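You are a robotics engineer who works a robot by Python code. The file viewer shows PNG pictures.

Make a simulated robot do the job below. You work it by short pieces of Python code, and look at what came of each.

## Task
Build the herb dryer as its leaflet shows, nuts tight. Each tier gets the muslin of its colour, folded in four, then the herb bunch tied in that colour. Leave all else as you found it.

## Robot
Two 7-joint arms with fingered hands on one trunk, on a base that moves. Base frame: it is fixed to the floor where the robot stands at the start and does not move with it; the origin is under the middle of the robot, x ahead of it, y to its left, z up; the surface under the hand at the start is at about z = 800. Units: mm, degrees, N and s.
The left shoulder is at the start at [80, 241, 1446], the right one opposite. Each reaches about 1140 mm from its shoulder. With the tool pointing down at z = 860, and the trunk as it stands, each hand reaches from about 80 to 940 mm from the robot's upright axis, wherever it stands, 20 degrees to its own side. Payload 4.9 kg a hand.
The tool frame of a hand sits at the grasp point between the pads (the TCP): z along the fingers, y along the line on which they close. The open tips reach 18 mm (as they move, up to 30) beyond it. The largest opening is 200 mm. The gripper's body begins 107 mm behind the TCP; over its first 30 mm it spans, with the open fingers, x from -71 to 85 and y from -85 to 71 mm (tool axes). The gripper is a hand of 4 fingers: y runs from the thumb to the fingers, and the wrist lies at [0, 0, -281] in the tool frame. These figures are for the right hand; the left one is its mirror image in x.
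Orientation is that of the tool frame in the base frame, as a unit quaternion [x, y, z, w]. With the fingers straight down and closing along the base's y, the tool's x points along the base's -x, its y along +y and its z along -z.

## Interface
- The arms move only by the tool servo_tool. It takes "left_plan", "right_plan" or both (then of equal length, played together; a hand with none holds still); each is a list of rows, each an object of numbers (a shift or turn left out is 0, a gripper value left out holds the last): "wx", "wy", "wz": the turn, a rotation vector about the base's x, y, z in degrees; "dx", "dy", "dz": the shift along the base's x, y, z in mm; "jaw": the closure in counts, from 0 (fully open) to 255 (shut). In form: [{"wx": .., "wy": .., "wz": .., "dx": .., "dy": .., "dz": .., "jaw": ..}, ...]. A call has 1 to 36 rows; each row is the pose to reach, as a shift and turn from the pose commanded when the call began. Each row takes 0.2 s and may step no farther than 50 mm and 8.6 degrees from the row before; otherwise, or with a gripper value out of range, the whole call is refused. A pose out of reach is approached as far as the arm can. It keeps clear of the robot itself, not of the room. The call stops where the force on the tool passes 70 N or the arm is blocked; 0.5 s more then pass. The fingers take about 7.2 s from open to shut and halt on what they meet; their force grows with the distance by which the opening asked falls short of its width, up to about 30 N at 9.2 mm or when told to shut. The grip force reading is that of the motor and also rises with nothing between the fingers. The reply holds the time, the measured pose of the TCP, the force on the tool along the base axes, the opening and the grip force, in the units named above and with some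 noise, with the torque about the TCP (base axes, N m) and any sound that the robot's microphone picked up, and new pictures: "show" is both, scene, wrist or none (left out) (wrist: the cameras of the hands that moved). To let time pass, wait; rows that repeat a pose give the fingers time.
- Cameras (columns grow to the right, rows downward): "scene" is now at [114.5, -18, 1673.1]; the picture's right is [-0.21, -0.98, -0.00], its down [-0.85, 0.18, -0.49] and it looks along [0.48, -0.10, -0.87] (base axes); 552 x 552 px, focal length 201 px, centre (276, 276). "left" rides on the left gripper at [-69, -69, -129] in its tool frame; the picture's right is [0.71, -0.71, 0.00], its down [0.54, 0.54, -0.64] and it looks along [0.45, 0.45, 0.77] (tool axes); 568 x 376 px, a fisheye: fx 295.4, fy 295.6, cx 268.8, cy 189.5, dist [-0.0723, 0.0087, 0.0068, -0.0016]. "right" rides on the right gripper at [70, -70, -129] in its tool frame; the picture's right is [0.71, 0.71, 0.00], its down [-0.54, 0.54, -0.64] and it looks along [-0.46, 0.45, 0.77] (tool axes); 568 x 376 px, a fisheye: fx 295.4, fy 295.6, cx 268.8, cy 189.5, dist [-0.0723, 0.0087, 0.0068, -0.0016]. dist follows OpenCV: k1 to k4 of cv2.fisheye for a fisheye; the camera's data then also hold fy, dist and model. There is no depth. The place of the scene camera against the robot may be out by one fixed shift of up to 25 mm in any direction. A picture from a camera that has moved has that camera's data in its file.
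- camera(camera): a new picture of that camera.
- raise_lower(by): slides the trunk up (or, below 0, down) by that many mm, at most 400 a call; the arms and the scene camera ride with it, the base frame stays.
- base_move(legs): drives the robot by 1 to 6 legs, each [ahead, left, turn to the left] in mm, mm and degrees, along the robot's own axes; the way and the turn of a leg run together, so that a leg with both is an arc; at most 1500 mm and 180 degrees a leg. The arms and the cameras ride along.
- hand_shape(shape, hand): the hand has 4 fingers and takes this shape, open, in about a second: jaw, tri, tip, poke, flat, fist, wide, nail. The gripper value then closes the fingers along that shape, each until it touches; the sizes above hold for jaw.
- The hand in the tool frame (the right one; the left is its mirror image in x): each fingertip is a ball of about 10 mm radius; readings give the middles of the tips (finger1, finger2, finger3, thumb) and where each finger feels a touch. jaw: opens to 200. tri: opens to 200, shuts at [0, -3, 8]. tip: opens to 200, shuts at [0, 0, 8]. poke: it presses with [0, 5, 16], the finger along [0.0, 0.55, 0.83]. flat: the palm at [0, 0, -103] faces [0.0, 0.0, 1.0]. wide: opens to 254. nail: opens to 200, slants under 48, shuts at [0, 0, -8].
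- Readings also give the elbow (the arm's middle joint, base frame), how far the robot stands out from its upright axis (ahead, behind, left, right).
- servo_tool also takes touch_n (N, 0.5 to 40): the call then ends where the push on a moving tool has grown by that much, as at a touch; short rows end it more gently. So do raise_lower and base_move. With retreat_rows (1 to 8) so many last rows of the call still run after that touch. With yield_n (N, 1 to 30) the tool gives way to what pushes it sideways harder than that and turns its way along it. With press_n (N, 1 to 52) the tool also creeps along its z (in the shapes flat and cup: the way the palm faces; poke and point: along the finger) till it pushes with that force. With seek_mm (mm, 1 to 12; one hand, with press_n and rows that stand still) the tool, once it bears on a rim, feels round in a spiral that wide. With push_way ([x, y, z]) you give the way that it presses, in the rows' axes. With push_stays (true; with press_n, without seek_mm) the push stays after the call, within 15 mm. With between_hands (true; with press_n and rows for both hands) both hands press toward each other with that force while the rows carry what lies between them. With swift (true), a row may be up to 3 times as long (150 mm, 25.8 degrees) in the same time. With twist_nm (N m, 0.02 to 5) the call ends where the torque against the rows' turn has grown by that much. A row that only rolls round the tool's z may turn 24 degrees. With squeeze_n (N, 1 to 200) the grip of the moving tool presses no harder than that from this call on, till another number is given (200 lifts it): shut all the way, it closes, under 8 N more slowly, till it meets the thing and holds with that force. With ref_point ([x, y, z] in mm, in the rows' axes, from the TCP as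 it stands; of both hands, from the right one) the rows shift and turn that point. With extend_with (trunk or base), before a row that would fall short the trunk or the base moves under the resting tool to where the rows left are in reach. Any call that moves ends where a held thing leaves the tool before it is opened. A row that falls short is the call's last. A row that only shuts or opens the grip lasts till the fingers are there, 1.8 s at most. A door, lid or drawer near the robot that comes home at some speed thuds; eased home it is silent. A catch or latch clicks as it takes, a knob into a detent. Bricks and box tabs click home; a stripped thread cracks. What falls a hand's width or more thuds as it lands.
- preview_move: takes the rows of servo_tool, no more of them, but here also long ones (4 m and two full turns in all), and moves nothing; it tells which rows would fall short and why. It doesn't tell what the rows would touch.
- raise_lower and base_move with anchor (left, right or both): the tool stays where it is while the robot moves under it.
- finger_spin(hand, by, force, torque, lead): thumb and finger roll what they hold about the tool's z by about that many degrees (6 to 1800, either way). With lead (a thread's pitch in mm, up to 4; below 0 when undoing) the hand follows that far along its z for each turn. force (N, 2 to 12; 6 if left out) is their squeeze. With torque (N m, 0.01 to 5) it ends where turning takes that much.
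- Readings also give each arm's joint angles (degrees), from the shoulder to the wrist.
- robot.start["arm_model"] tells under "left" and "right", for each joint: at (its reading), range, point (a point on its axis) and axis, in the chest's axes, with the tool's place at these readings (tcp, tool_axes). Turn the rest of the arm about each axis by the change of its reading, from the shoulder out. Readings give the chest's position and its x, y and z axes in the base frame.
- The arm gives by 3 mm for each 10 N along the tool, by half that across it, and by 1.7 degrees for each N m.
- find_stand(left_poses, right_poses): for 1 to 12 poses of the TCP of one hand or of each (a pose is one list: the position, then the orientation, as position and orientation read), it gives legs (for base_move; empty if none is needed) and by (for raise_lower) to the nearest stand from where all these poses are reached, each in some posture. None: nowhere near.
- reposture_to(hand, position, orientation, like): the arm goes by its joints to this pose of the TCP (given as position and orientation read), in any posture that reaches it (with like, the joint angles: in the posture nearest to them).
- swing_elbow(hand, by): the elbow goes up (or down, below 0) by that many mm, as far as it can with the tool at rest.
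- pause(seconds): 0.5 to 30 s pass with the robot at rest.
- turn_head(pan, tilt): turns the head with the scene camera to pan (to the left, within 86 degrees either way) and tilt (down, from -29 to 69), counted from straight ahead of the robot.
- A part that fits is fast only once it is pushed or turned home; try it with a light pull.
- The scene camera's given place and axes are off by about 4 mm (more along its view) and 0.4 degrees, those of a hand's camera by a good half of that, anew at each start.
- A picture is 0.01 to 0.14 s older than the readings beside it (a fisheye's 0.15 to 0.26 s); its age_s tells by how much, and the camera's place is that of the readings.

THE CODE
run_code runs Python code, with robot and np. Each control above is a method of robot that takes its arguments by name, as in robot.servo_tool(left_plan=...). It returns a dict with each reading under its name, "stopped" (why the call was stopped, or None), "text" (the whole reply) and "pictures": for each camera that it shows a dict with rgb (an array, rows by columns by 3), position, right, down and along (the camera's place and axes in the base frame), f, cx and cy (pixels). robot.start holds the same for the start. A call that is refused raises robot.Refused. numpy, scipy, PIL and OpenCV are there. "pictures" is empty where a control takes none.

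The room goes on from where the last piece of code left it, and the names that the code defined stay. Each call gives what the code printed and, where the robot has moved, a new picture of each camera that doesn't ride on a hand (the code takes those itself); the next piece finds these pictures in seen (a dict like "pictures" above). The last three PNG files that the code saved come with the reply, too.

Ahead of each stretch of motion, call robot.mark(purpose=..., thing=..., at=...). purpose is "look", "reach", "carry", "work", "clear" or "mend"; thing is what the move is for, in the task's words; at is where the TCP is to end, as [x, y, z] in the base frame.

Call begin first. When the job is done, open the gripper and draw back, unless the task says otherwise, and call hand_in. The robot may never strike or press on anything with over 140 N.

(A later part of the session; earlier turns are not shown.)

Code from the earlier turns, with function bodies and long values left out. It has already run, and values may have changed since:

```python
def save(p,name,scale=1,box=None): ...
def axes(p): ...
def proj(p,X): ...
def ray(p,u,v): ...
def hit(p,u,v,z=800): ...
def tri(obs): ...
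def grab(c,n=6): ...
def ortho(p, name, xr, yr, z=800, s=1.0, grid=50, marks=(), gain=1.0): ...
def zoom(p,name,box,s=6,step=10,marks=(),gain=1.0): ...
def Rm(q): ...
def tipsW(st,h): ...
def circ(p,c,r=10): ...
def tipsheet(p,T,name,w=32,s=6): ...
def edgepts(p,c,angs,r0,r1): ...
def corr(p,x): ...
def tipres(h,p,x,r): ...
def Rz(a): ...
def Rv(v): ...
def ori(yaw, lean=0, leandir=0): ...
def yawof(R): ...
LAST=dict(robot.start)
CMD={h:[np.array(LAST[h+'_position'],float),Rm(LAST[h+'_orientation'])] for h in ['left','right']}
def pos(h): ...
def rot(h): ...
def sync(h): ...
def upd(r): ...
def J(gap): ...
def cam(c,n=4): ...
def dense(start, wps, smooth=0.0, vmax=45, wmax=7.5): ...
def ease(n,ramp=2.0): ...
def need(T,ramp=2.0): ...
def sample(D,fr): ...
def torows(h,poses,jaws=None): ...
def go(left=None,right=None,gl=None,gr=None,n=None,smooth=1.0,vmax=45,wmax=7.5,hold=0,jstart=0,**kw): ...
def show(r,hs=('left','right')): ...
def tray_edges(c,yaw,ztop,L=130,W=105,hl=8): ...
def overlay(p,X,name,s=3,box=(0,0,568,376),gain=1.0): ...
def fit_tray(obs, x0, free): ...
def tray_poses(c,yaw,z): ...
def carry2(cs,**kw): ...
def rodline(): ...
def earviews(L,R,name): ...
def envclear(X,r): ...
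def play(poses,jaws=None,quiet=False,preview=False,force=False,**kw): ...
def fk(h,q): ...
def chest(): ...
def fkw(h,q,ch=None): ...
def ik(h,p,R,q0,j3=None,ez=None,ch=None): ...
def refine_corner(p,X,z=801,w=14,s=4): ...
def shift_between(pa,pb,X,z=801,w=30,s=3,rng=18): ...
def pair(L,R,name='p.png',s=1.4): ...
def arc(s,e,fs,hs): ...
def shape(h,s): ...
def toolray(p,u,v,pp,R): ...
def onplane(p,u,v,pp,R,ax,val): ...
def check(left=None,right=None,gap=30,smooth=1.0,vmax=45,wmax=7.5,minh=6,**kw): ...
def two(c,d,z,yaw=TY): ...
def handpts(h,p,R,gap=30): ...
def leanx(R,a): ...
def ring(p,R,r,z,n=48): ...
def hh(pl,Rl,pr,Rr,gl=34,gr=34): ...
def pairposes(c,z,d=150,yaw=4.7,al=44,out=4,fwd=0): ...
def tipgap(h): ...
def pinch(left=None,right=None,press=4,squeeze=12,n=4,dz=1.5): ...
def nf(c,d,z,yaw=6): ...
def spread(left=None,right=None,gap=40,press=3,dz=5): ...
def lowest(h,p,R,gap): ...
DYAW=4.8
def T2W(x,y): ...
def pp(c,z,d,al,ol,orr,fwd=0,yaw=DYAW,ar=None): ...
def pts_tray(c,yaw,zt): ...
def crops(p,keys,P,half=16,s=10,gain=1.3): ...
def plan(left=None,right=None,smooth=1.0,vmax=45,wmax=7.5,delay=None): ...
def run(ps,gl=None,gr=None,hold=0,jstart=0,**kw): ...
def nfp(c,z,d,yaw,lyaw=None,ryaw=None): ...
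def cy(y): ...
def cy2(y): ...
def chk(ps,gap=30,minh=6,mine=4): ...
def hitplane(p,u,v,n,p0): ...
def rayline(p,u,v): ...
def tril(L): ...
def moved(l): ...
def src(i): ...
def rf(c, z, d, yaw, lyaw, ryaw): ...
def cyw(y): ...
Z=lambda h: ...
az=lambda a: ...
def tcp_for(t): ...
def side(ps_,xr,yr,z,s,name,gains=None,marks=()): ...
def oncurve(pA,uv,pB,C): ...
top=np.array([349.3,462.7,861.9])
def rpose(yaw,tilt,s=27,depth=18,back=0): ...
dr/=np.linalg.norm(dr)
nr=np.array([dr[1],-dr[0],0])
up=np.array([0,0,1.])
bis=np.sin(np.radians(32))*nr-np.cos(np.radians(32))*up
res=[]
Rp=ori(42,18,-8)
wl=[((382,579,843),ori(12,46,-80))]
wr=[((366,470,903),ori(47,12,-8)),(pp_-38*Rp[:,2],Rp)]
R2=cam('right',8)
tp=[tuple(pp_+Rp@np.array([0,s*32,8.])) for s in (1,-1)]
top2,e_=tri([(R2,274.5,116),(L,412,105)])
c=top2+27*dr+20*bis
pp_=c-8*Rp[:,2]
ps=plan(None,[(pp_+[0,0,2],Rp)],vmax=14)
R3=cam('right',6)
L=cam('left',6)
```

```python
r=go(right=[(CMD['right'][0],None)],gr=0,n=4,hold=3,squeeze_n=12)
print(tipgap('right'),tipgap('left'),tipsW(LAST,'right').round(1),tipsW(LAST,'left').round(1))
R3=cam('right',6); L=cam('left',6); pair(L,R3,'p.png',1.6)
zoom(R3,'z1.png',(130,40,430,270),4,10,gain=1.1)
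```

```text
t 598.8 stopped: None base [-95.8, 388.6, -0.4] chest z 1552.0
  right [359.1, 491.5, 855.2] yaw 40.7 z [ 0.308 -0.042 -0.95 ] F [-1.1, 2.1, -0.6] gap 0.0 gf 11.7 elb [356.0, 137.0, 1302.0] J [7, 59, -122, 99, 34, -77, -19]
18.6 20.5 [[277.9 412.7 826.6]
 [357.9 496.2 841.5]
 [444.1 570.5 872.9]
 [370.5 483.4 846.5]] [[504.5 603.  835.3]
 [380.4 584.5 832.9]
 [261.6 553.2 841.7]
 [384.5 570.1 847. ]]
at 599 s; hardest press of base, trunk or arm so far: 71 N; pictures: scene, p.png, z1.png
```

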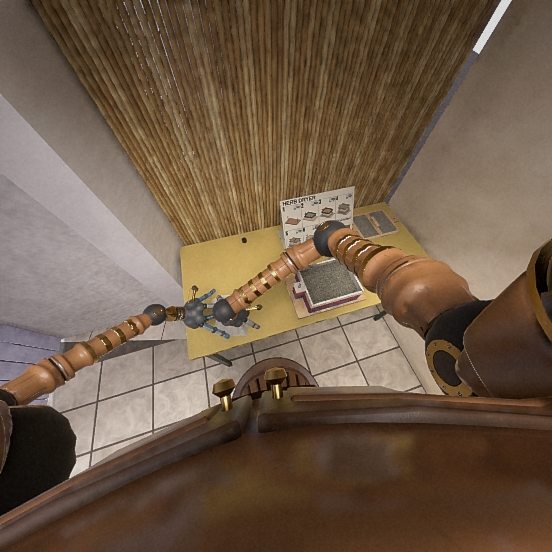

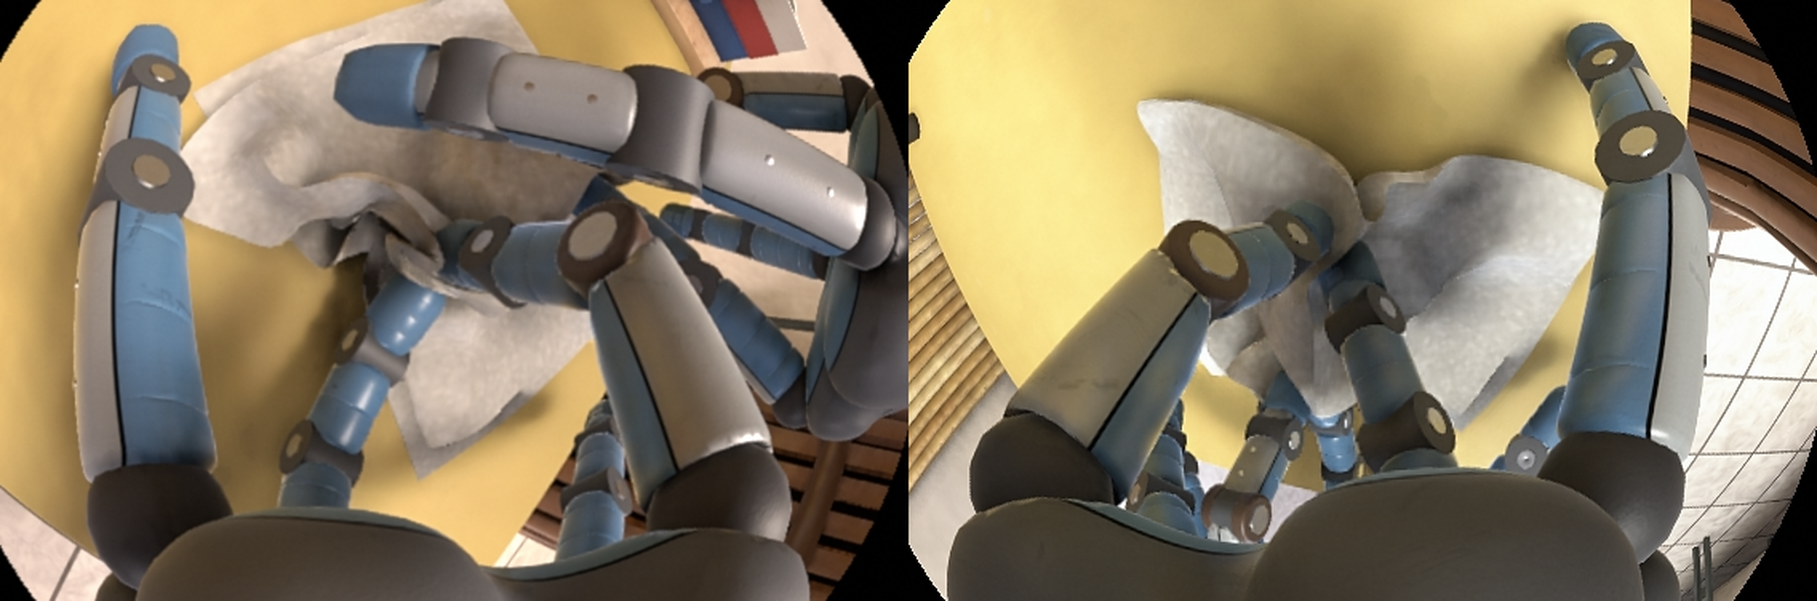

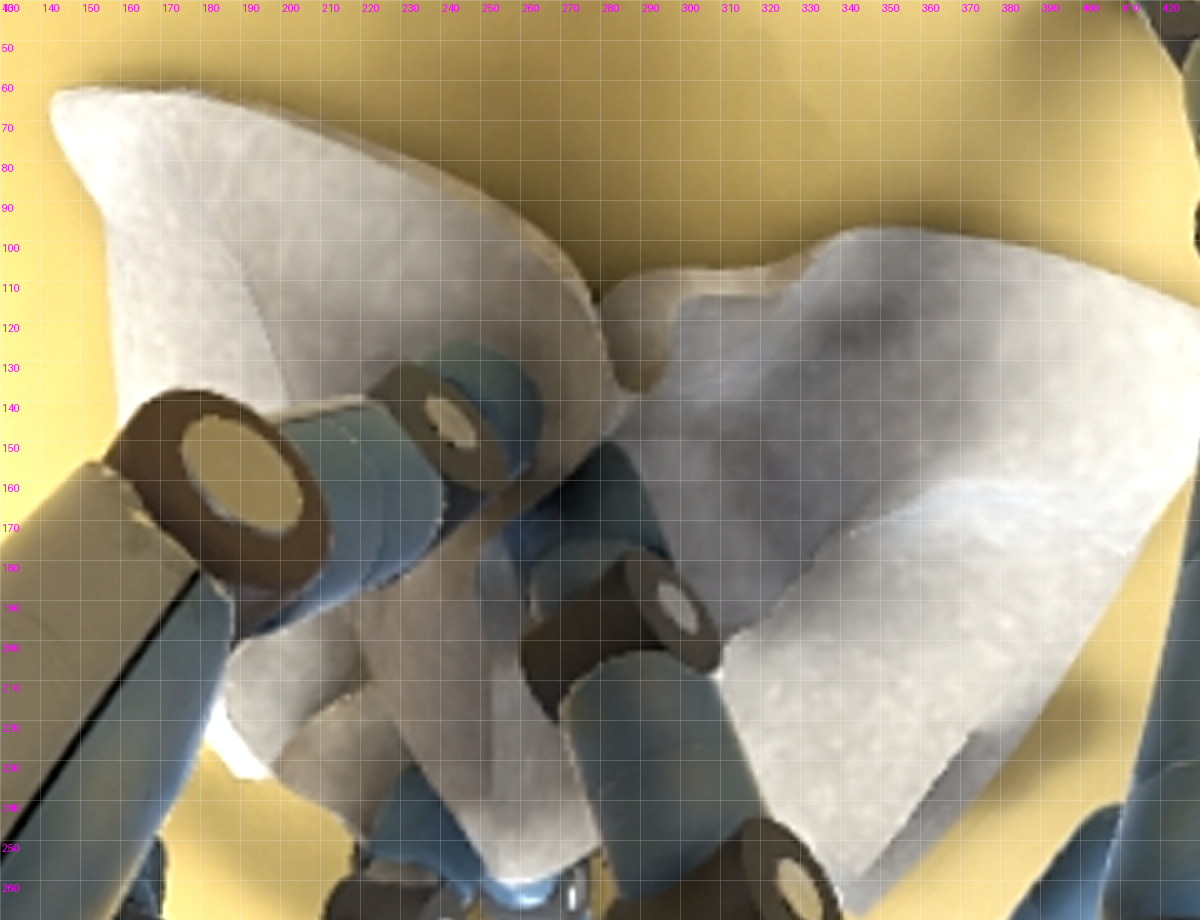

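```python
def clr(a,b,g=10):
    (A,ra),(B,rb)=handpts('left',*a,g),handpts('right',*b,g)
    h_=(np.linalg.norm(A[:,None]-B[None],axis=2)-ra[:,None]-rb[None]).min()
    return h_,min(min(envclear(A,ra).values()),min(envclear(B,rb).values()))
D_=104
import itertools
for x,y,z in [(136,2,1051),(120,2,1026),(75,2,1012),(28,0,992),(-12,-2,968),(-42,-4,945)]:
    best=[]
    for al,ar,ol,orr,fw in itertools.product((34,40,46,52),(30,36,42),(6,10,14,18),(8,12,16),(-12,-6,0)):
        a,b=pp(T2W(x,y),z,D_,al,ol,orr,fw,ar=ar); h_,e_=clr(a,b)
        sc=min(h_,12)+min(e_,10)+0.12*al+0.05*ar-0.1*(ol+orr)-(20 if min(h_,e_)<6 else 0)
        best.append((round(sc,1),al,ar,ol,orr,fw,round(h_),round(e_)))
    best.sort(reverse=True); print((x,y,z),best[:3])
```

```text
(136, 2, 1051) [(27.8, 52, 36, 14, 8, 0, 12, 89), (27.8, 52, 36, 14, 8, -6, 12, 82), (27.8, 52, 36, 14, 8, -12, 12, 76)]
(120, 2, 1026) [(27.8, 52, 36, 14, 8, 0, 12, 64), (27.8, 52, 36, 14, 8, -6, 12, 57), (27.8, 52, 36, 14, 8, -12, 12, 51)]
(75, 2, 1012) [(27.8, 52, 36, 14, 8, 0, 12, 54), (27.8, 52, 36, 14, 8, -6, 12, 47), (27.8, 52, 36, 14, 8, -12, 12, 40)]
(28, 0, 992) [(27.8, 52, 36, 14, 8, 0, 12, 32), (27.8, 52, 36, 14, 8, -6, 12, 34), (27.8, 52, 36, 14, 8, -12, 12, 25)]
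(-12, -2, 968) [(27.8, 52, 36, 14, 8, -6, 12, 11), (27.8, 52, 36, 10, 12, 0, 12, 13), (27.5, 52, 30, 14, 8, -6, 14, 16)]
(-42, -4, 945) [(27.5, 52, 30, 6, 16, -12, 13, 11), (np.float64(27.2), 46, 42, 6, 16, -12, 12, 11), (27.1, 46, 36, 6, 16, -12, 13, 15)]
at 599 s; hardest press of base, trunk or arm so far: 71 N; pictures: none, as the robot has not moved
```

```python
sync('left'); sync('right')
a0,b0=(CMD['left'][0].copy(),CMD['left'][1]),(CMD['right'][0].copy(),CMD['right'][1])
def mk(c,d,yaw,lo,ro,dz=0):
    e_=Rz(yaw)[:,1]; c=np.array(c,float)
    return (c+e_*d/2-[0,0,dz/2],lo),(c-e_*d/2+[0,0,dz/2],ro)
W=[mk((374,534,880),94,-11,ori(17,40,-84),ori(38,11,0),dz=8),
   mk((392,505,945),98,-4,ori(30,28,-86),ori(35,7,45),dz=3),
   mk((445,430,1035),102,2,ori(44,18,-86),ori(34,9,85)),
   pp((510,338),1101,104,52,13,11,0,ar=35)]
for w in [(a0,b0)]+W: print(np.round(clr(*w)))
wl=[w[0] for w in W]; wr=[w[1] for w in W]
b=check(wl,wr,gap=10); print(go(left=wl,right=wr,preview=True))
D={h:dense(CMD[h],w,1.0,35,7.5) for h,w in (('left',wl),('right',wr))}
fr=np.linspace(0,1,13); A_,B_=sample(D['left'],fr),sample(D['right'],fr)
print([round(float(np.linalg.norm((x[0]+x[1][:,2]*8)-(y[0]+y[1][:,2]*8)))) for x,y in zip(A_,B_)])
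```

```text
[ 11. 186.]
[ 17. 185.]
[ 26. 176.]
[ 23. 135.]
[ 15. 126.]
clearance {'hands': (11, 0)}
every row is in reach
True
[87, 89, 92, 95, 98, 100, 100, 101, 101, 101, 101, 101, 101]
at 599 s; hardest press of base, trunk or arm so far: 71 N; pictures: scene
```

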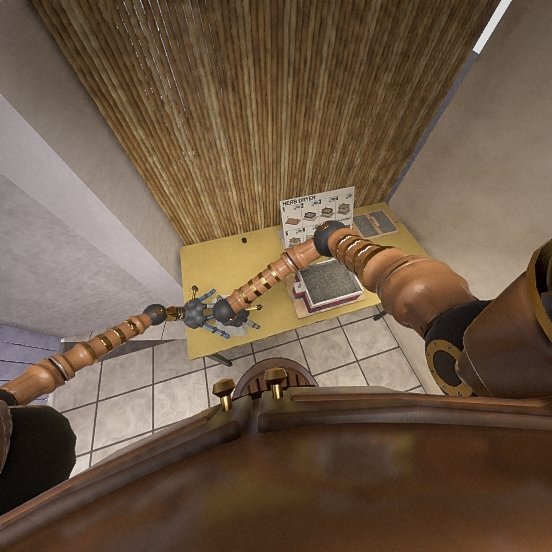

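```python
robot.mark(purpose='work',thing='white muslin',at=[514,288,1101])
W=[mk((374,534,880),93,-11,ori(17,40,-84),ori(38,11,0),dz=8),
   mk((392,505,945),95,-4,ori(30,28,-86),ori(35,7,45),dz=3),
   mk((445,430,1035),99,2,ori(44,18,-86),ori(34,9,85)),
   pp((510,338),1101,101,52,13,11,0,ar=35)]
wl=[w[0] for w in W]; wr=[w[1] for w in W]
b=check(wl,wr,gap=10); assert min(v[0] for v in b.values())>=6
r=go(left=wl,right=wr,vmax=32,hold=1)
print(tipgap('left'),tipgap('right'))
S=cam('scene',8); u,v=proj(S,np.array([510,338,1040.])); zoom(S,'z1.png',(u-45,v-45,u+45,v+45),10,0)
L=cam('left',4); R=cam('right',4); pair(L,R,'p.png',1.6)
```

```text
clearance {'hands': (11, 0)}
t 602.9 stopped: None base [-95.8, 388.6, -0.4] chest z 1551.8
  left [505.5, 387.7, 1100.8] yaw 52.5 z [ 0.018 -0.223 -0.975] F [-0.5, -0.1, -0.7] gap 18.4 gf 11.4 elb [368.0, 841.0, 1444.0] J [34, 77, -103, 109, -105, 69, 39]
  right [514.6, 287.9, 1100.9] yaw 35.5 z [-0.013  0.192 -0.981] F [0.4, 2.0, -2.1] gap 0.0 gf 12.3 elb [325.0, -126.0, 1462.0] J [44, 80, -105, 110, 80, -70, -58]
19.4 18.6
at 604 s; hardest press of base, trunk or arm so far: 71 N; pictures: scene, z1.png, p.png
```

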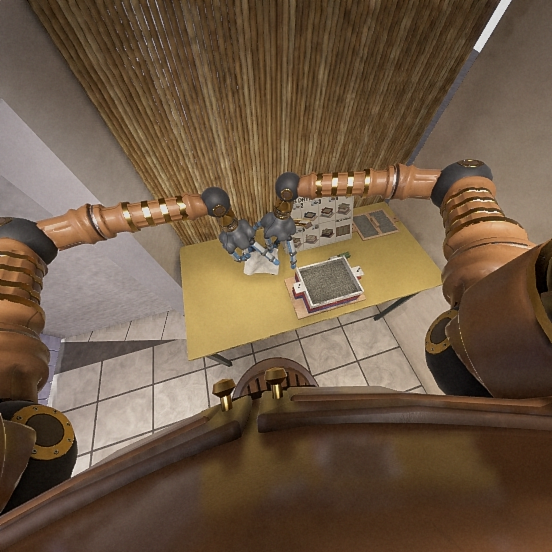

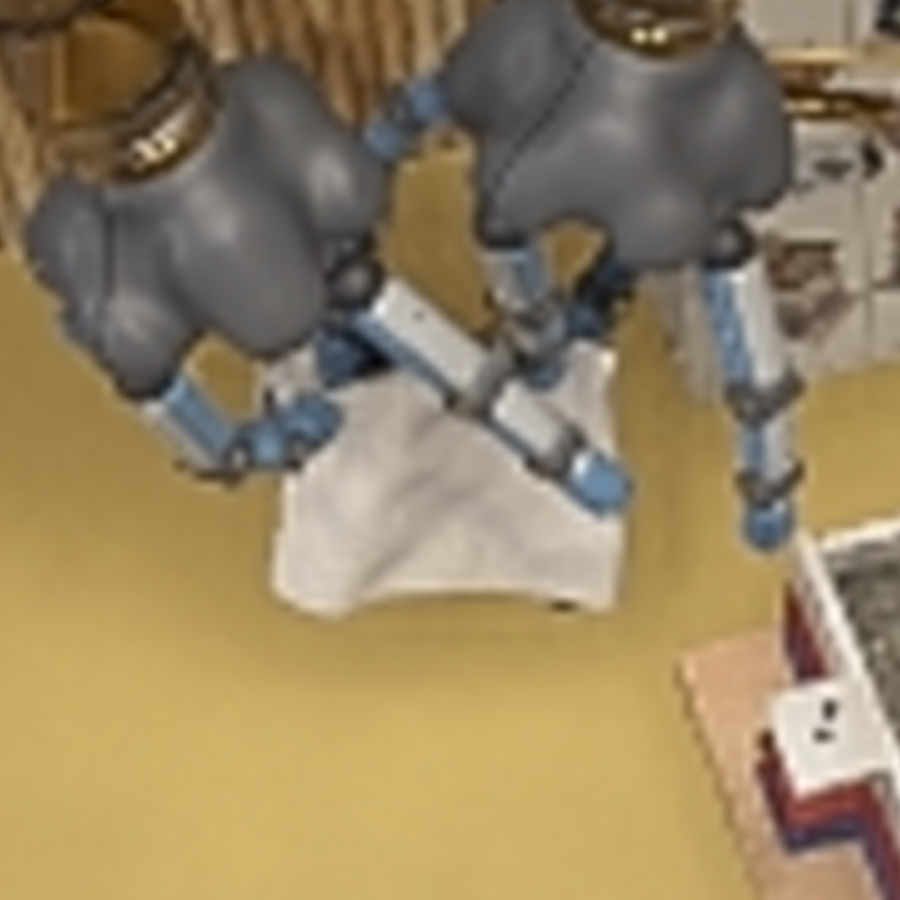

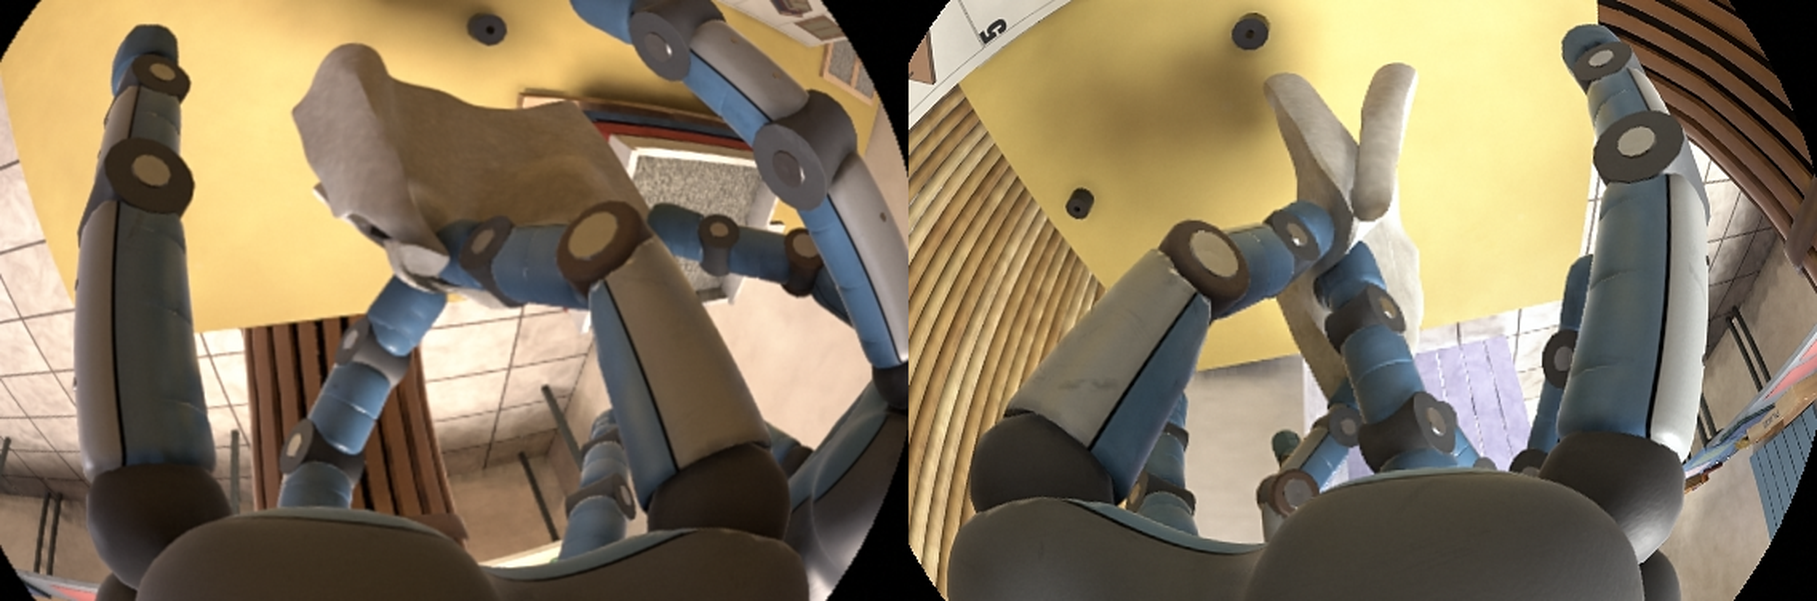

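```python
for a,b in [(275,580),(330,613),(612,606),(440,592)]:
    print(hitplane(S,u-45+a/10,v-45+b/10,Rz(4.8)[:,0],[492,338,0]).round())
robot.mark(purpose='carry',thing='white muslin',at=[545,-15,1101])
r=upd(robot.base_move(legs=[[31,-303,0]])); show(r); sync('left'); sync('right')
print(tipgap('left'),tipgap('right'))
S=cam('scene',6); zoom(S,'z1.png',(200,190,340,330),7,0)
L=cam('left',4); R=cam('right',4); pair(L,R,'p.png',1.6)
```

```text
[ 485.  424. 1000.]
[486. 404. 960.]
[498. 267. 897.]
[491. 352. 954.]
t 606.4 stopped: None base [-69.8, 84.6, -0.3] chest z 1551.8
  left [534.2, 79.2, 1100.8] yaw 52.3 z [ 0.017 -0.223 -0.975] F [-1.3, -0.1, -1.7] gap 18.4 gf 12.0 elb [399.0, 534.0, 1444.0] J [34, 77, -103, 109, -105, 69, 39]
  right [542.3, -21.0, 1100.7] yaw 35.2 z [-0.012  0.192 -0.981] F [-0.5, 2.1, -2.8] gap 0.0 gf 11.7 elb [350.0, -433.0, 1462.0] J [44, 80, -105, 110, 80, -70, -58]
19.4 18.6
at 607 s; hardest press of base, trunk or arm so far: 71 N; pictures: scene, z1.png, p.png
```

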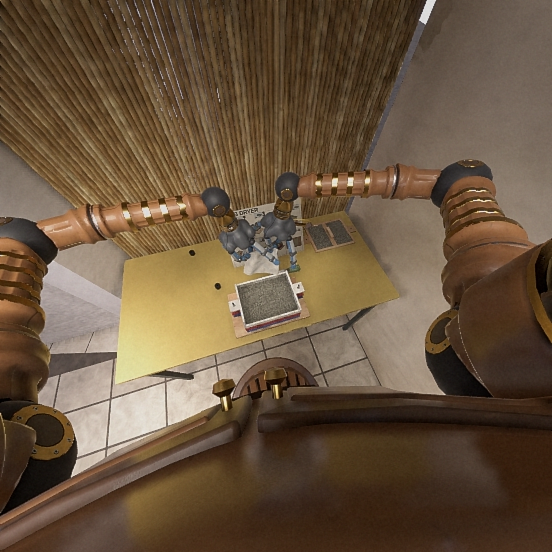

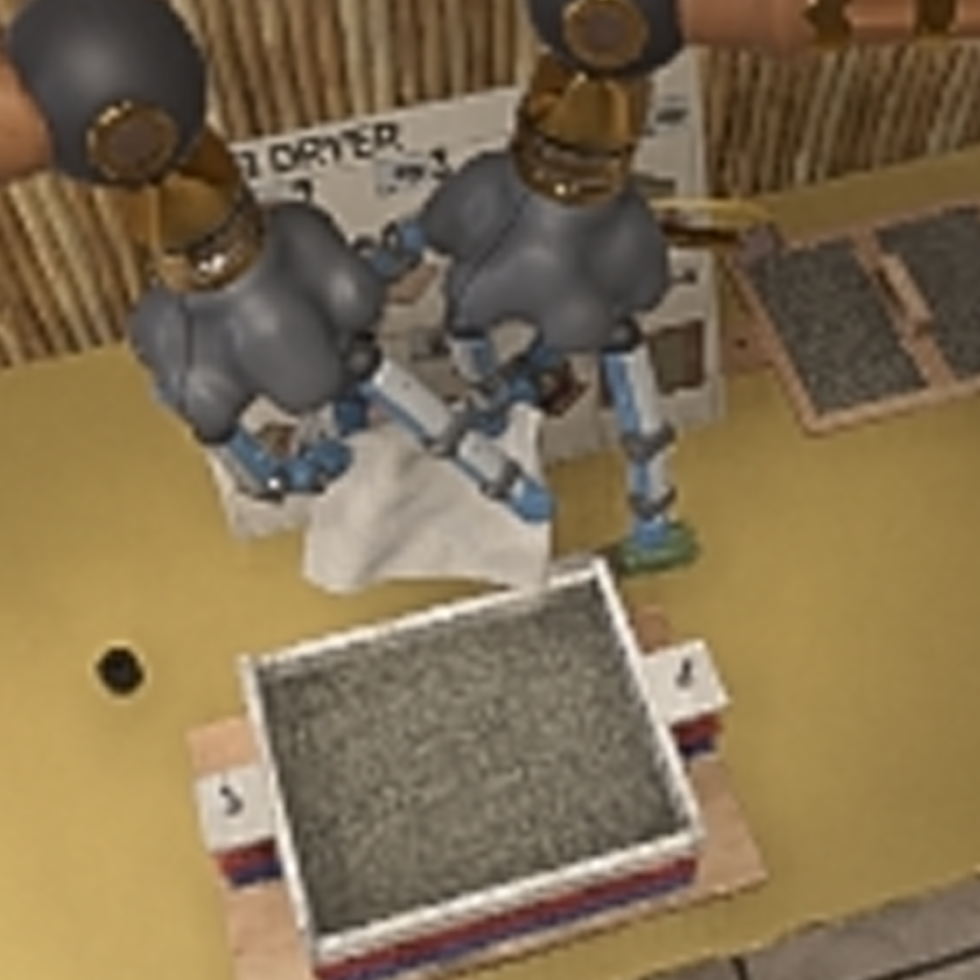

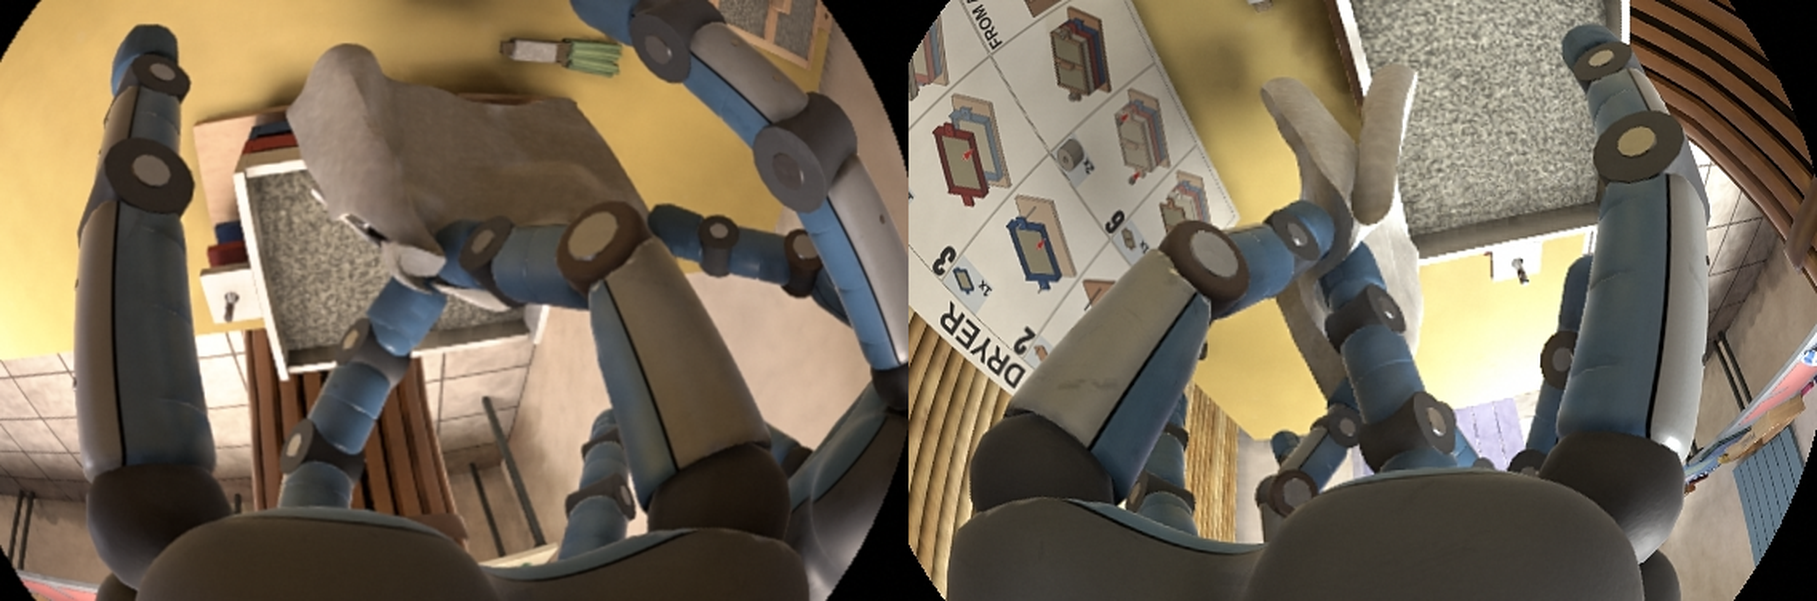

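```python
def tf(p): p=np.array(p,float); return np.r_[Rz(DYAW)[:2,:2].T@(p[:2]-[408.2,37.2]),p[2]].round()
for o in ([(R,302,41),(S,277.9,273.6)],[(R,226,49),(L,359,64)]):
    x,e_=tri(o); print(tf(x),e_)
print(tf(pos('left')),tf(pos('right')))
for uv in [(183,68),(215,28),(240,48)]:
    print(uv,[tf(hit(L,*uv,z)) for z in (970,990)])
print([tf(hit(S,200+305/7,190+575/7,z)) for z in (960,980)],[tf(hit(S,200+345/7,190+592/7,z)) for z in (960,980)])
```

```text
[ 82. -78. 958.] [3.5 3.5]
[153. -90. 964.] [2.1 2.1]
[ 129.   31. 1101.] [ 129.  -69. 1101.]
(183, 68) [array([157.,  81., 970.]), array([162.,  80., 990.])]
(215, 28) [array([191.,  52., 970.]), array([194.,  53., 990.])]
(240, 48) [array([171.,  31., 970.]), array([175.,  34., 990.])]
[array([132.,  70., 960.]), array([120.,  70., 980.])] [array([112.,  48., 960.]), array([100.,  48., 980.])]
at 607 s; hardest press of base, trunk or arm so far: 71 N; pictures: none, as the robot has not moved
```

```python
D_=101
for x,y,z in [(30,-12,992),(-12,-12,968),(-48,-12,945)]:
    best=[]
    for al,ar,ol,orr,fw in itertools.product((40,46,52),(30,35,40),(6,9,13),(10,13,16),(-12,-8,-4,0)):
        a,b=pp(T2W(x,y),z,D_,al,ol,orr,fw,ar=ar); h_,e_=clr(a,b)
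        sc=min(h_,12)+min(e_,12)+0.12*al+0.05*ar-0.1*(ol+orr)-(20 if min(h_,e_)<6 else 0)
        best.append((round(float(sc),1),al,ar,ol,orr,fw,round(h_),round(e_)))
    best.sort(reverse=True); print((x,y,z),best[:4])
W=[pp(T2W(155,-15),1085,D_,52,13,11,0,ar=35),pp(T2W(160,-14),1042,D_,52,13,11,0,ar=35),pp(T2W(130,-13),1025,D_,52,13,11,-1,ar=35),pp(T2W(80,-12),1012,D_,52,13,11,-3,ar=34),
   pp(T2W(30,-12),992,D_,52,12,12,-5,ar=32),pp(T2W(-12,-12),968,D_,51,10,14,-8,ar=31),pp(T2W(-48,-12),945,D_,48,7,16,-12,ar=32)]
wl=[w[0] for w in W]; wr=[w[1] for w in W]
b=check(wl,wr,gap=10,smooth=0.6); print(go(left=wl,right=wr,smooth=0.6,preview=True))
```

```text
(30, -12, 992) [(29.6, 52, 40, 13, 13, 0, 13, 33), (29.6, 52, 40, 13, 13, -4, 13, 30), (29.6, 52, 40, 13, 13, -8, 13, 24), (29.6, 52, 40, 13, 13, -12, 13, 18)]
(-12, -12, 968) [(29.5, 52, 35, 9, 16, 0, 12, 13), (29.4, 52, 30, 13, 10, -4, 14, 14), (29.2, 52, 30, 9, 16, 0, 14, 14), (29.2, 52, 30, 9, 16, -4, 14, 13)]
(-48, -12, 945) [(29.1, 52, 30, 6, 16, -12, 12, 12), (29.0, 46, 40, 9, 16, -12, 16, 12), (28.8, 46, 35, 9, 16, -12, 18, 12), (28.8, 46, 30, 9, 13, -12, 13, 12)]
clearance {'hands': (13, 16), 'Lrodl': (34, 40), 'Ltier': (13, 40), 'Rrodr': (36, 38), 'Rtier': (4, 34)}
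every row is in reach
True
at 607 s; hardest press of base, trunk or arm so far: 71 N; pictures: scene
```

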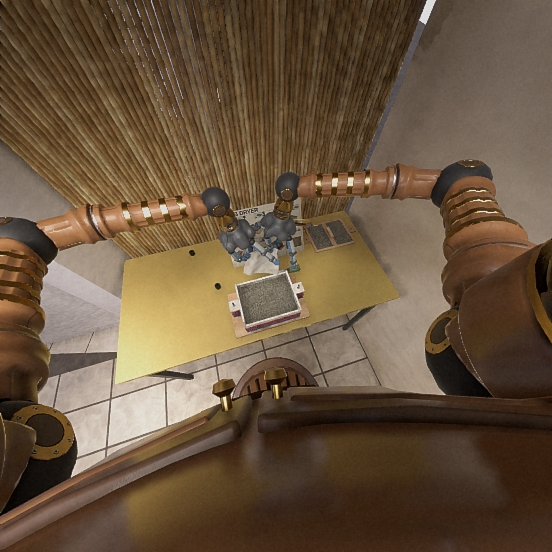

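```python
W[-3]=pp(T2W(30,-12),992,D_,52,13,11,-2,ar=33)
W[-2]=pp(T2W(-12,-12),969,D_,51,12,11,-4,ar=30)
W[-1]=pp(T2W(-48,-12),945,D_,47,8,15,-12,ar=32)
wl=[w[0] for w in W]; wr=[w[1] for w in W]
b=check(wl,wr,gap=10,smooth=0.6); assert min(v[0] for v in b.values())>=7
robot.mark(purpose='carry',thing='white muslin',at=W[-1][1][0].round().tolist())
r=go(left=wl,right=wr,smooth=0.6,vmax=20,hold=1)
print(tipgap('left'),tipgap('right'))
L=cam('left',5); R=cam('right',5); pair(L,R,'p.png',1.6)
side([L,R],(280,540),(-110,190),899,2.8,'o1.png',[1.2,1.0])
```

```text
clearance {'hands': (13, 8), 'Lrodl': (36, 40), 'Ltier': (13, 40), 'Rrodr': (37, 37), 'Rtier': (10, 34)}
t 610.7 stopped: None base [-69.7, 84.8, -0.3] chest z 1551.7
  left [357.8, 72.2, 945.3] yaw 45.9 z [ 0.215 -0.128 -0.968] F [-2.7, 0.4, -0.5] gap 18.4 gf 11.5 elb [360.0, 504.0, 1326.0] J [32, 63, -126, 123, -147, 75, 64]
  right [365.5, -27.7, 945.4] yaw 34.8 z [ 0.175  0.275 -0.945] F [-0.9, 2.0, -0.5] gap 0.0 gf 12.4 elb [222.0, -489.0, 1340.0] J [61, 65, -133, 127, 35, -59, -39]
20.2 18.6
at 611 s; hardest press of base, trunk or arm so far: 71 N; pictures: scene, p.png, _o.png, o1.png
```

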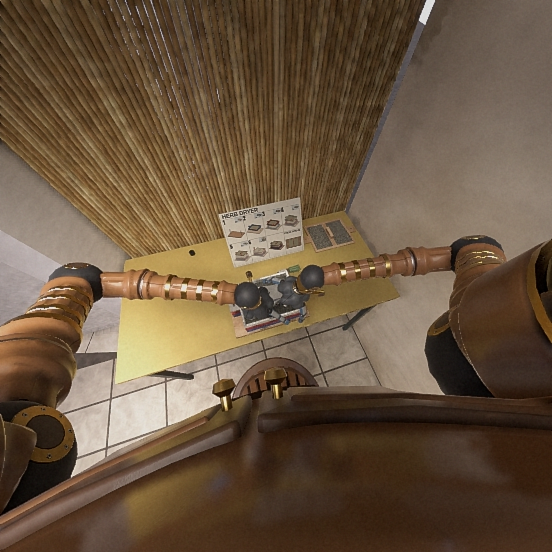

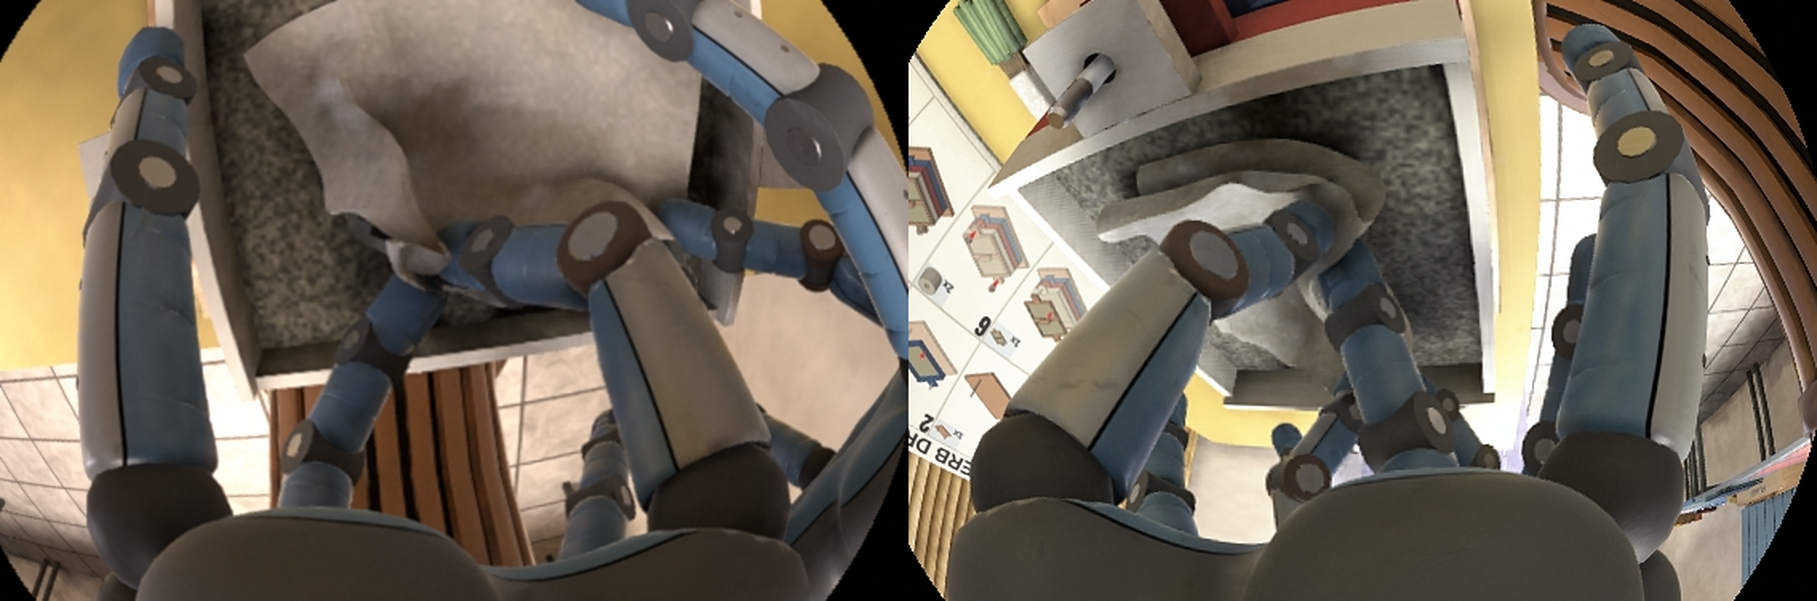

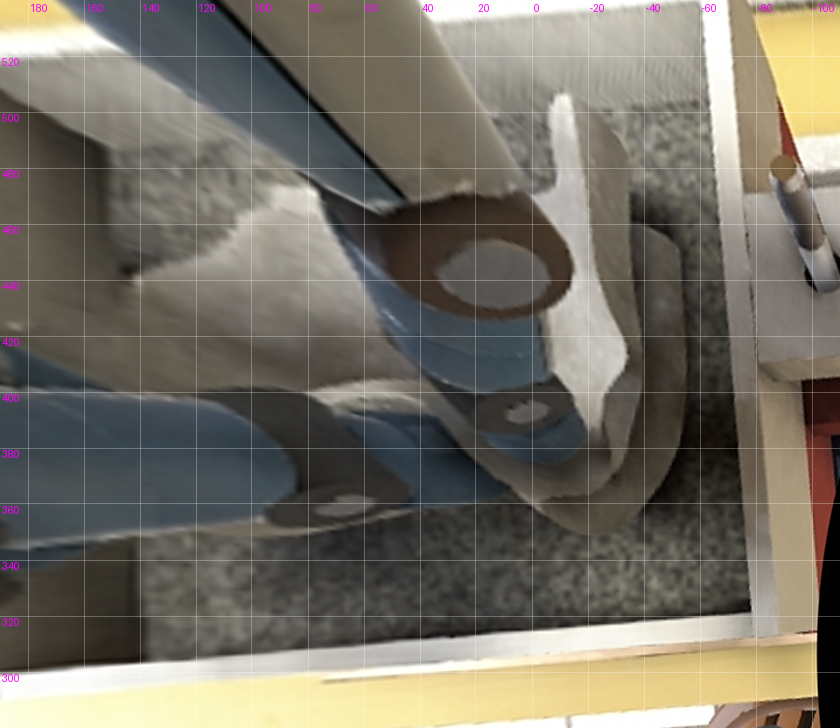

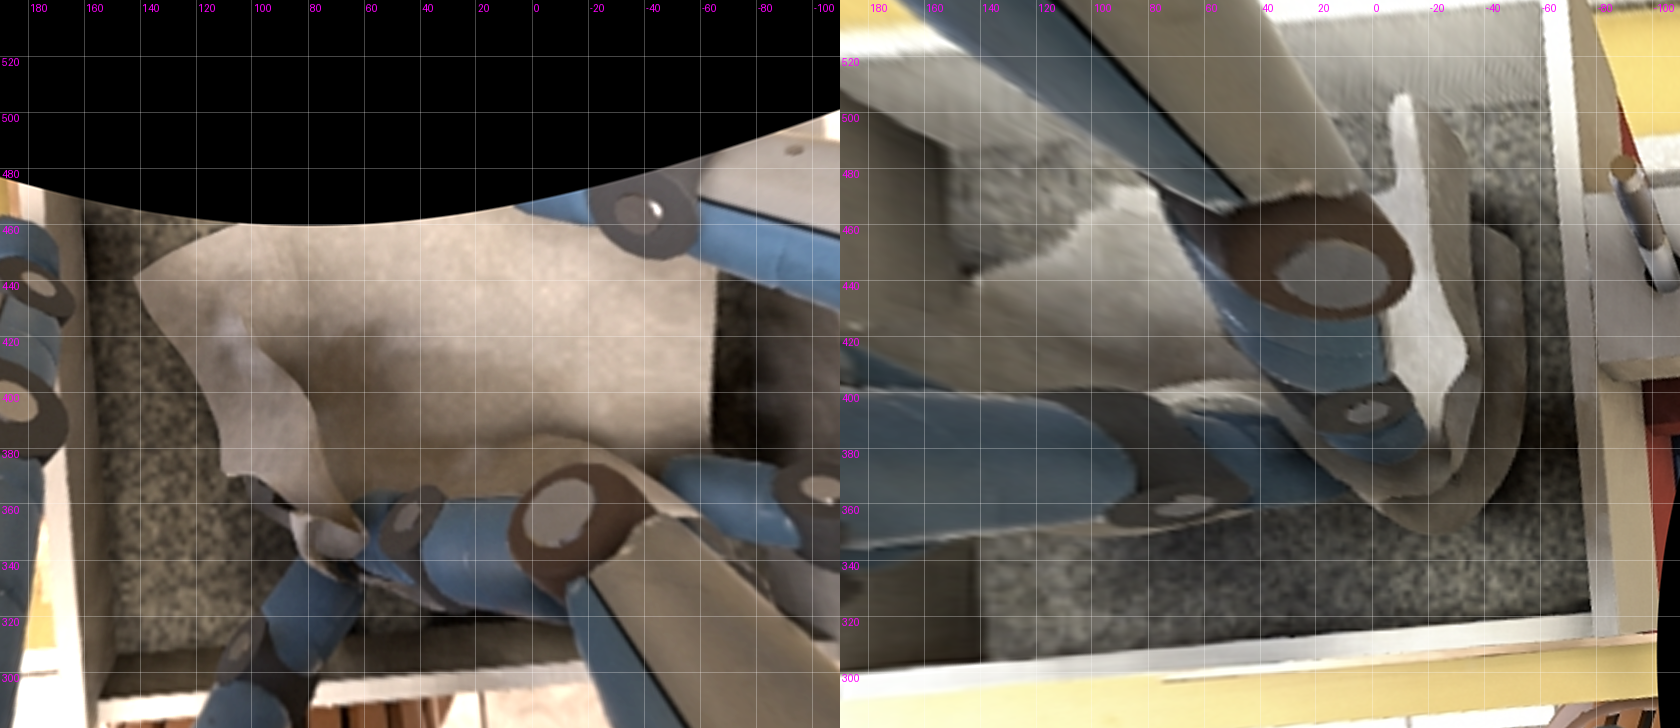

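```python
for z in (941,937,933):
    best=[]
    for al,ar,ol,orr,fw in itertools.product((34,38,42,46),(28,32,36,40),(5,8,11),(10,13,16),(-16,-12,-8)):
        a,b=pp(T2W(-65,-12),z,D_,al,ol,orr,fw,ar=ar); h_,e_=clr(a,b); h2,e2=clr(a,b,26)
        sc=min(h_,h2,10)+min(e_,e2,9)+0.12*al+0.05*ar-(20 if min(h_,e_,h2,e2)<5 else 0)
        best.append((round(float(sc),1),al,ar,ol,orr,fw,round(h_),round(e_),round(h2),round(e2)))
    best.sort(reverse=True); print(z,best[:3])
```

```text
941 [(26.5, 46, 40, 11, 16, -16, 21, 12, 21, 11), (26.5, 46, 40, 11, 13, -16, 14, 12, 14, 11), (26.5, 46, 40, 8, 16, -12, 14, 10, 14, 12)]
937 [(26.5, 46, 40, 8, 16, -16, 14, 12, 14, 9), (26.3, 46, 36, 8, 16, -16, 15, 12, 15, 9), (26.1, 46, 32, 8, 16, -16, 16, 12, 16, 9)]
933 [(25.6, 38, 40, 11, 16, -8, 23, 11, 23, 9), (25.6, 38, 40, 11, 13, -8, 16, 11, 16, 9), (25.6, 38, 40, 8, 16, -8, 16, 11, 16, 10)]
at 611 s; hardest press of base, trunk or arm so far: 71 N; pictures: none, as the robot has not moved
```

```python
W=[pp(T2W(-57,-12),941,D_,43,9,15,-12,ar=35),pp(T2W(-65,-12),934,D_,38,10,14,-9,ar=38)]
wl=[w[0] for w in W]; wr=[w[1] for w in W]
b=check(wl,wr,gap=10,smooth=0.6); assert min(v[0] for v in b.values())>=6
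robot.mark(purpose='carry',thing='white muslin',at=W[-1][1][0].round().tolist())
r=go(left=wl,right=wr,smooth=0.6,vmax=12,quiet=True)
L0=cam('left',4); R0=cam('right',4)
a,b_=W[-1]
bb=check([a],[b_],gap=26); assert min(v[0] for v in bb.values())>=4
robot.mark(purpose='clear',thing='white muslin',at=[420,-90,1086])
r=go(left=[a],right=[b_],gl=26,gr=26,n=4,hold=1,quiet=True)
print(tipgap('left'),tipgap('right'))
L=cam('left',4); R=cam('right',4); pair(L0,R0,'p0.png',1.5); pair(L,R,'p.png',1.5)
```

```text
clearance {'hands': (14, 1), 'Lrodl': (36, 5), 'Ltier': (11, 34), 'Rrodr': (38, 2), 'Rtier': (17, 39)}
clearance {'hands': (17, 40), 'Ltier': (10, 40), 'Rrodr': (39, 0), 'Rtier': (14, 40)}
46.4 45.2
at 614 s; hardest press of base, trunk or arm so far: 71 N; pictures: scene, p0.png, p.png
```

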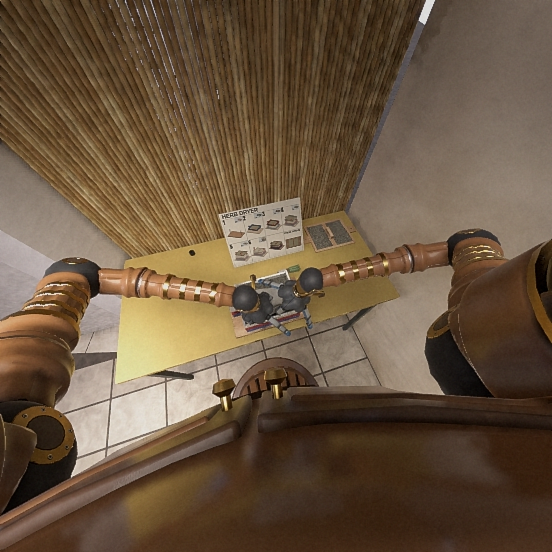

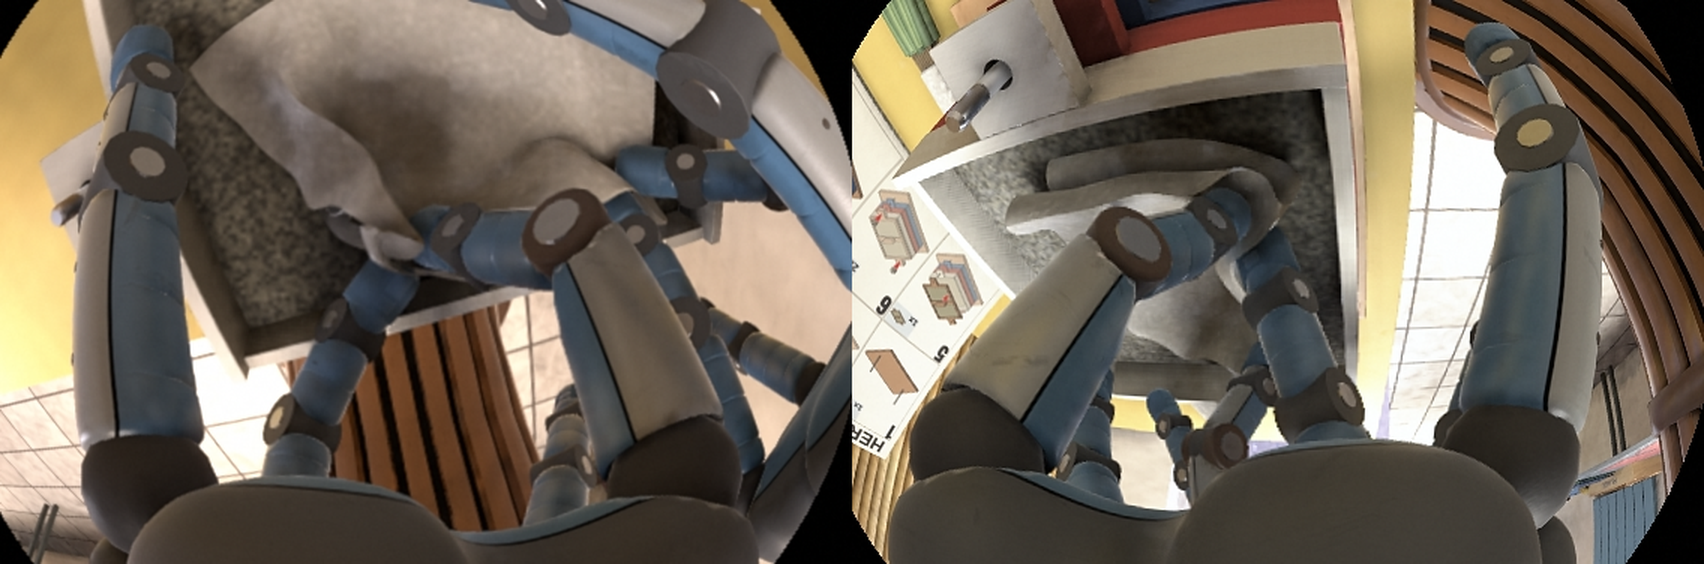

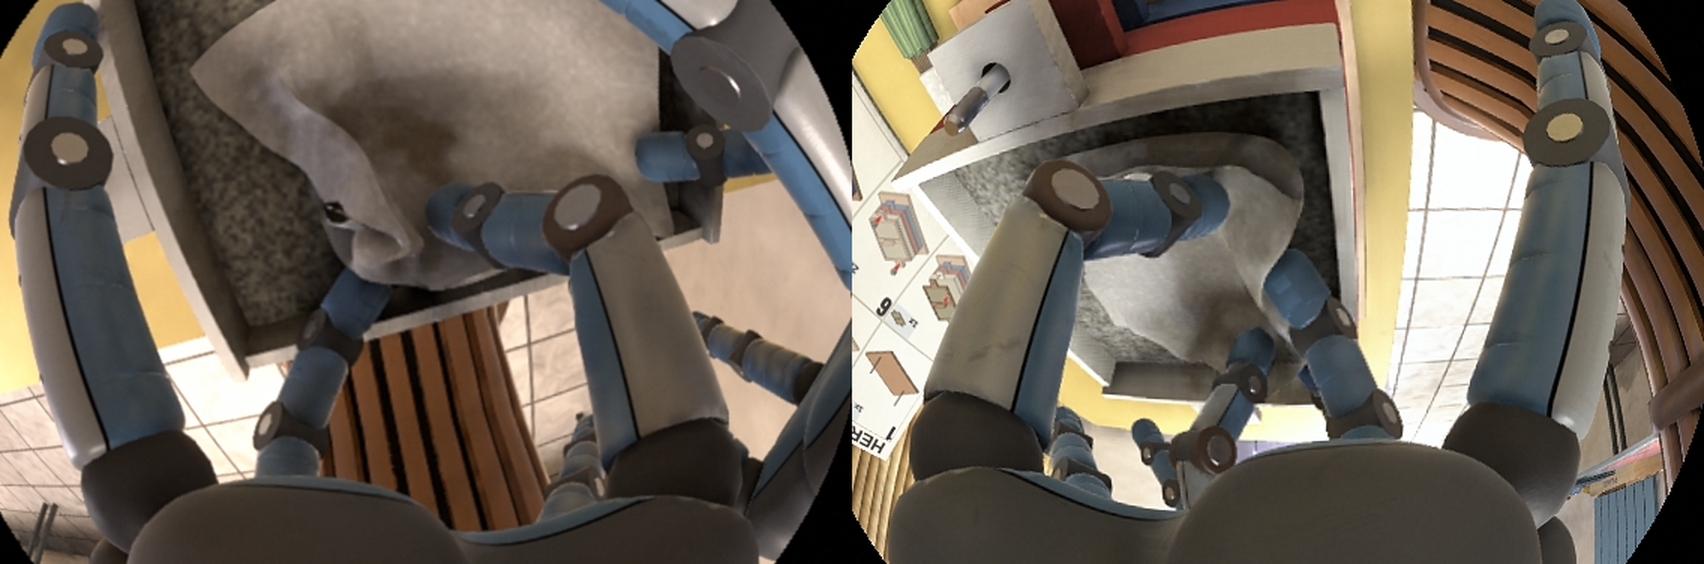

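```python
W=[pp(T2W(-76,-12),944,D_+2,38,10,14,-8,ar=38),pp(T2W(-88,-12),965,D_+10,37,9,12,-6,ar=37),pp(T2W(-70,-10),1020,160,34,5,6,-2,ar=35)]
wl=[w[0] for w in W]+[(np.array([390,200,1070.]),ori(40))]; wr=[w[1] for w in W]+[(np.array([420,-90,1070.]),ori(45))]
ps=plan(wl,wr,smooth=0.7,vmax=36); chk(ps,gap=30)
r=run(ps,hold=1,gr=42,jstart=5)
L=cam('left',4); R=cam('right',5); S=cam('scene',8); pair(L,R,'p.png',1.6)
side([R,S],(280,540),(-110,190),901,2.8,'o1.png',[1.0,1.0])
```

```text
8 rows, clearance {'hands': (17, 0.0), 'Ltier': (9, 0.0), 'Rrodr': (38, 0.0), 'Rtier': (13, 0.0)}
t 616.1 stopped: None base [-69.7, 84.7, -0.3] chest z 1551.7
  left [389.0, 200.5, 1069.8] yaw 40.0 z [-0.001 -0.004 -1.   ] F [-1.0, 2.2, -0.1] gap 26.3 gf 0.1 elb [366.0, 597.0, 1478.0] J [43, 83, -117, 130, -114, 74, 43]
  right [419.7, -88.0, 1070.3] yaw 45.0 z [ 0.002 -0.004 -1.   ] F [0.8, 0.9, -0.9] gap 42.4 gf 0.0 elb [322.0, -470.0, 1484.0] J [50, 84, -116, 128, 68, -74, -53]
at 616 s; hardest press of base, trunk or arm so far: 71 N; pictures: scene, p.png, _o.png, o1.png
```

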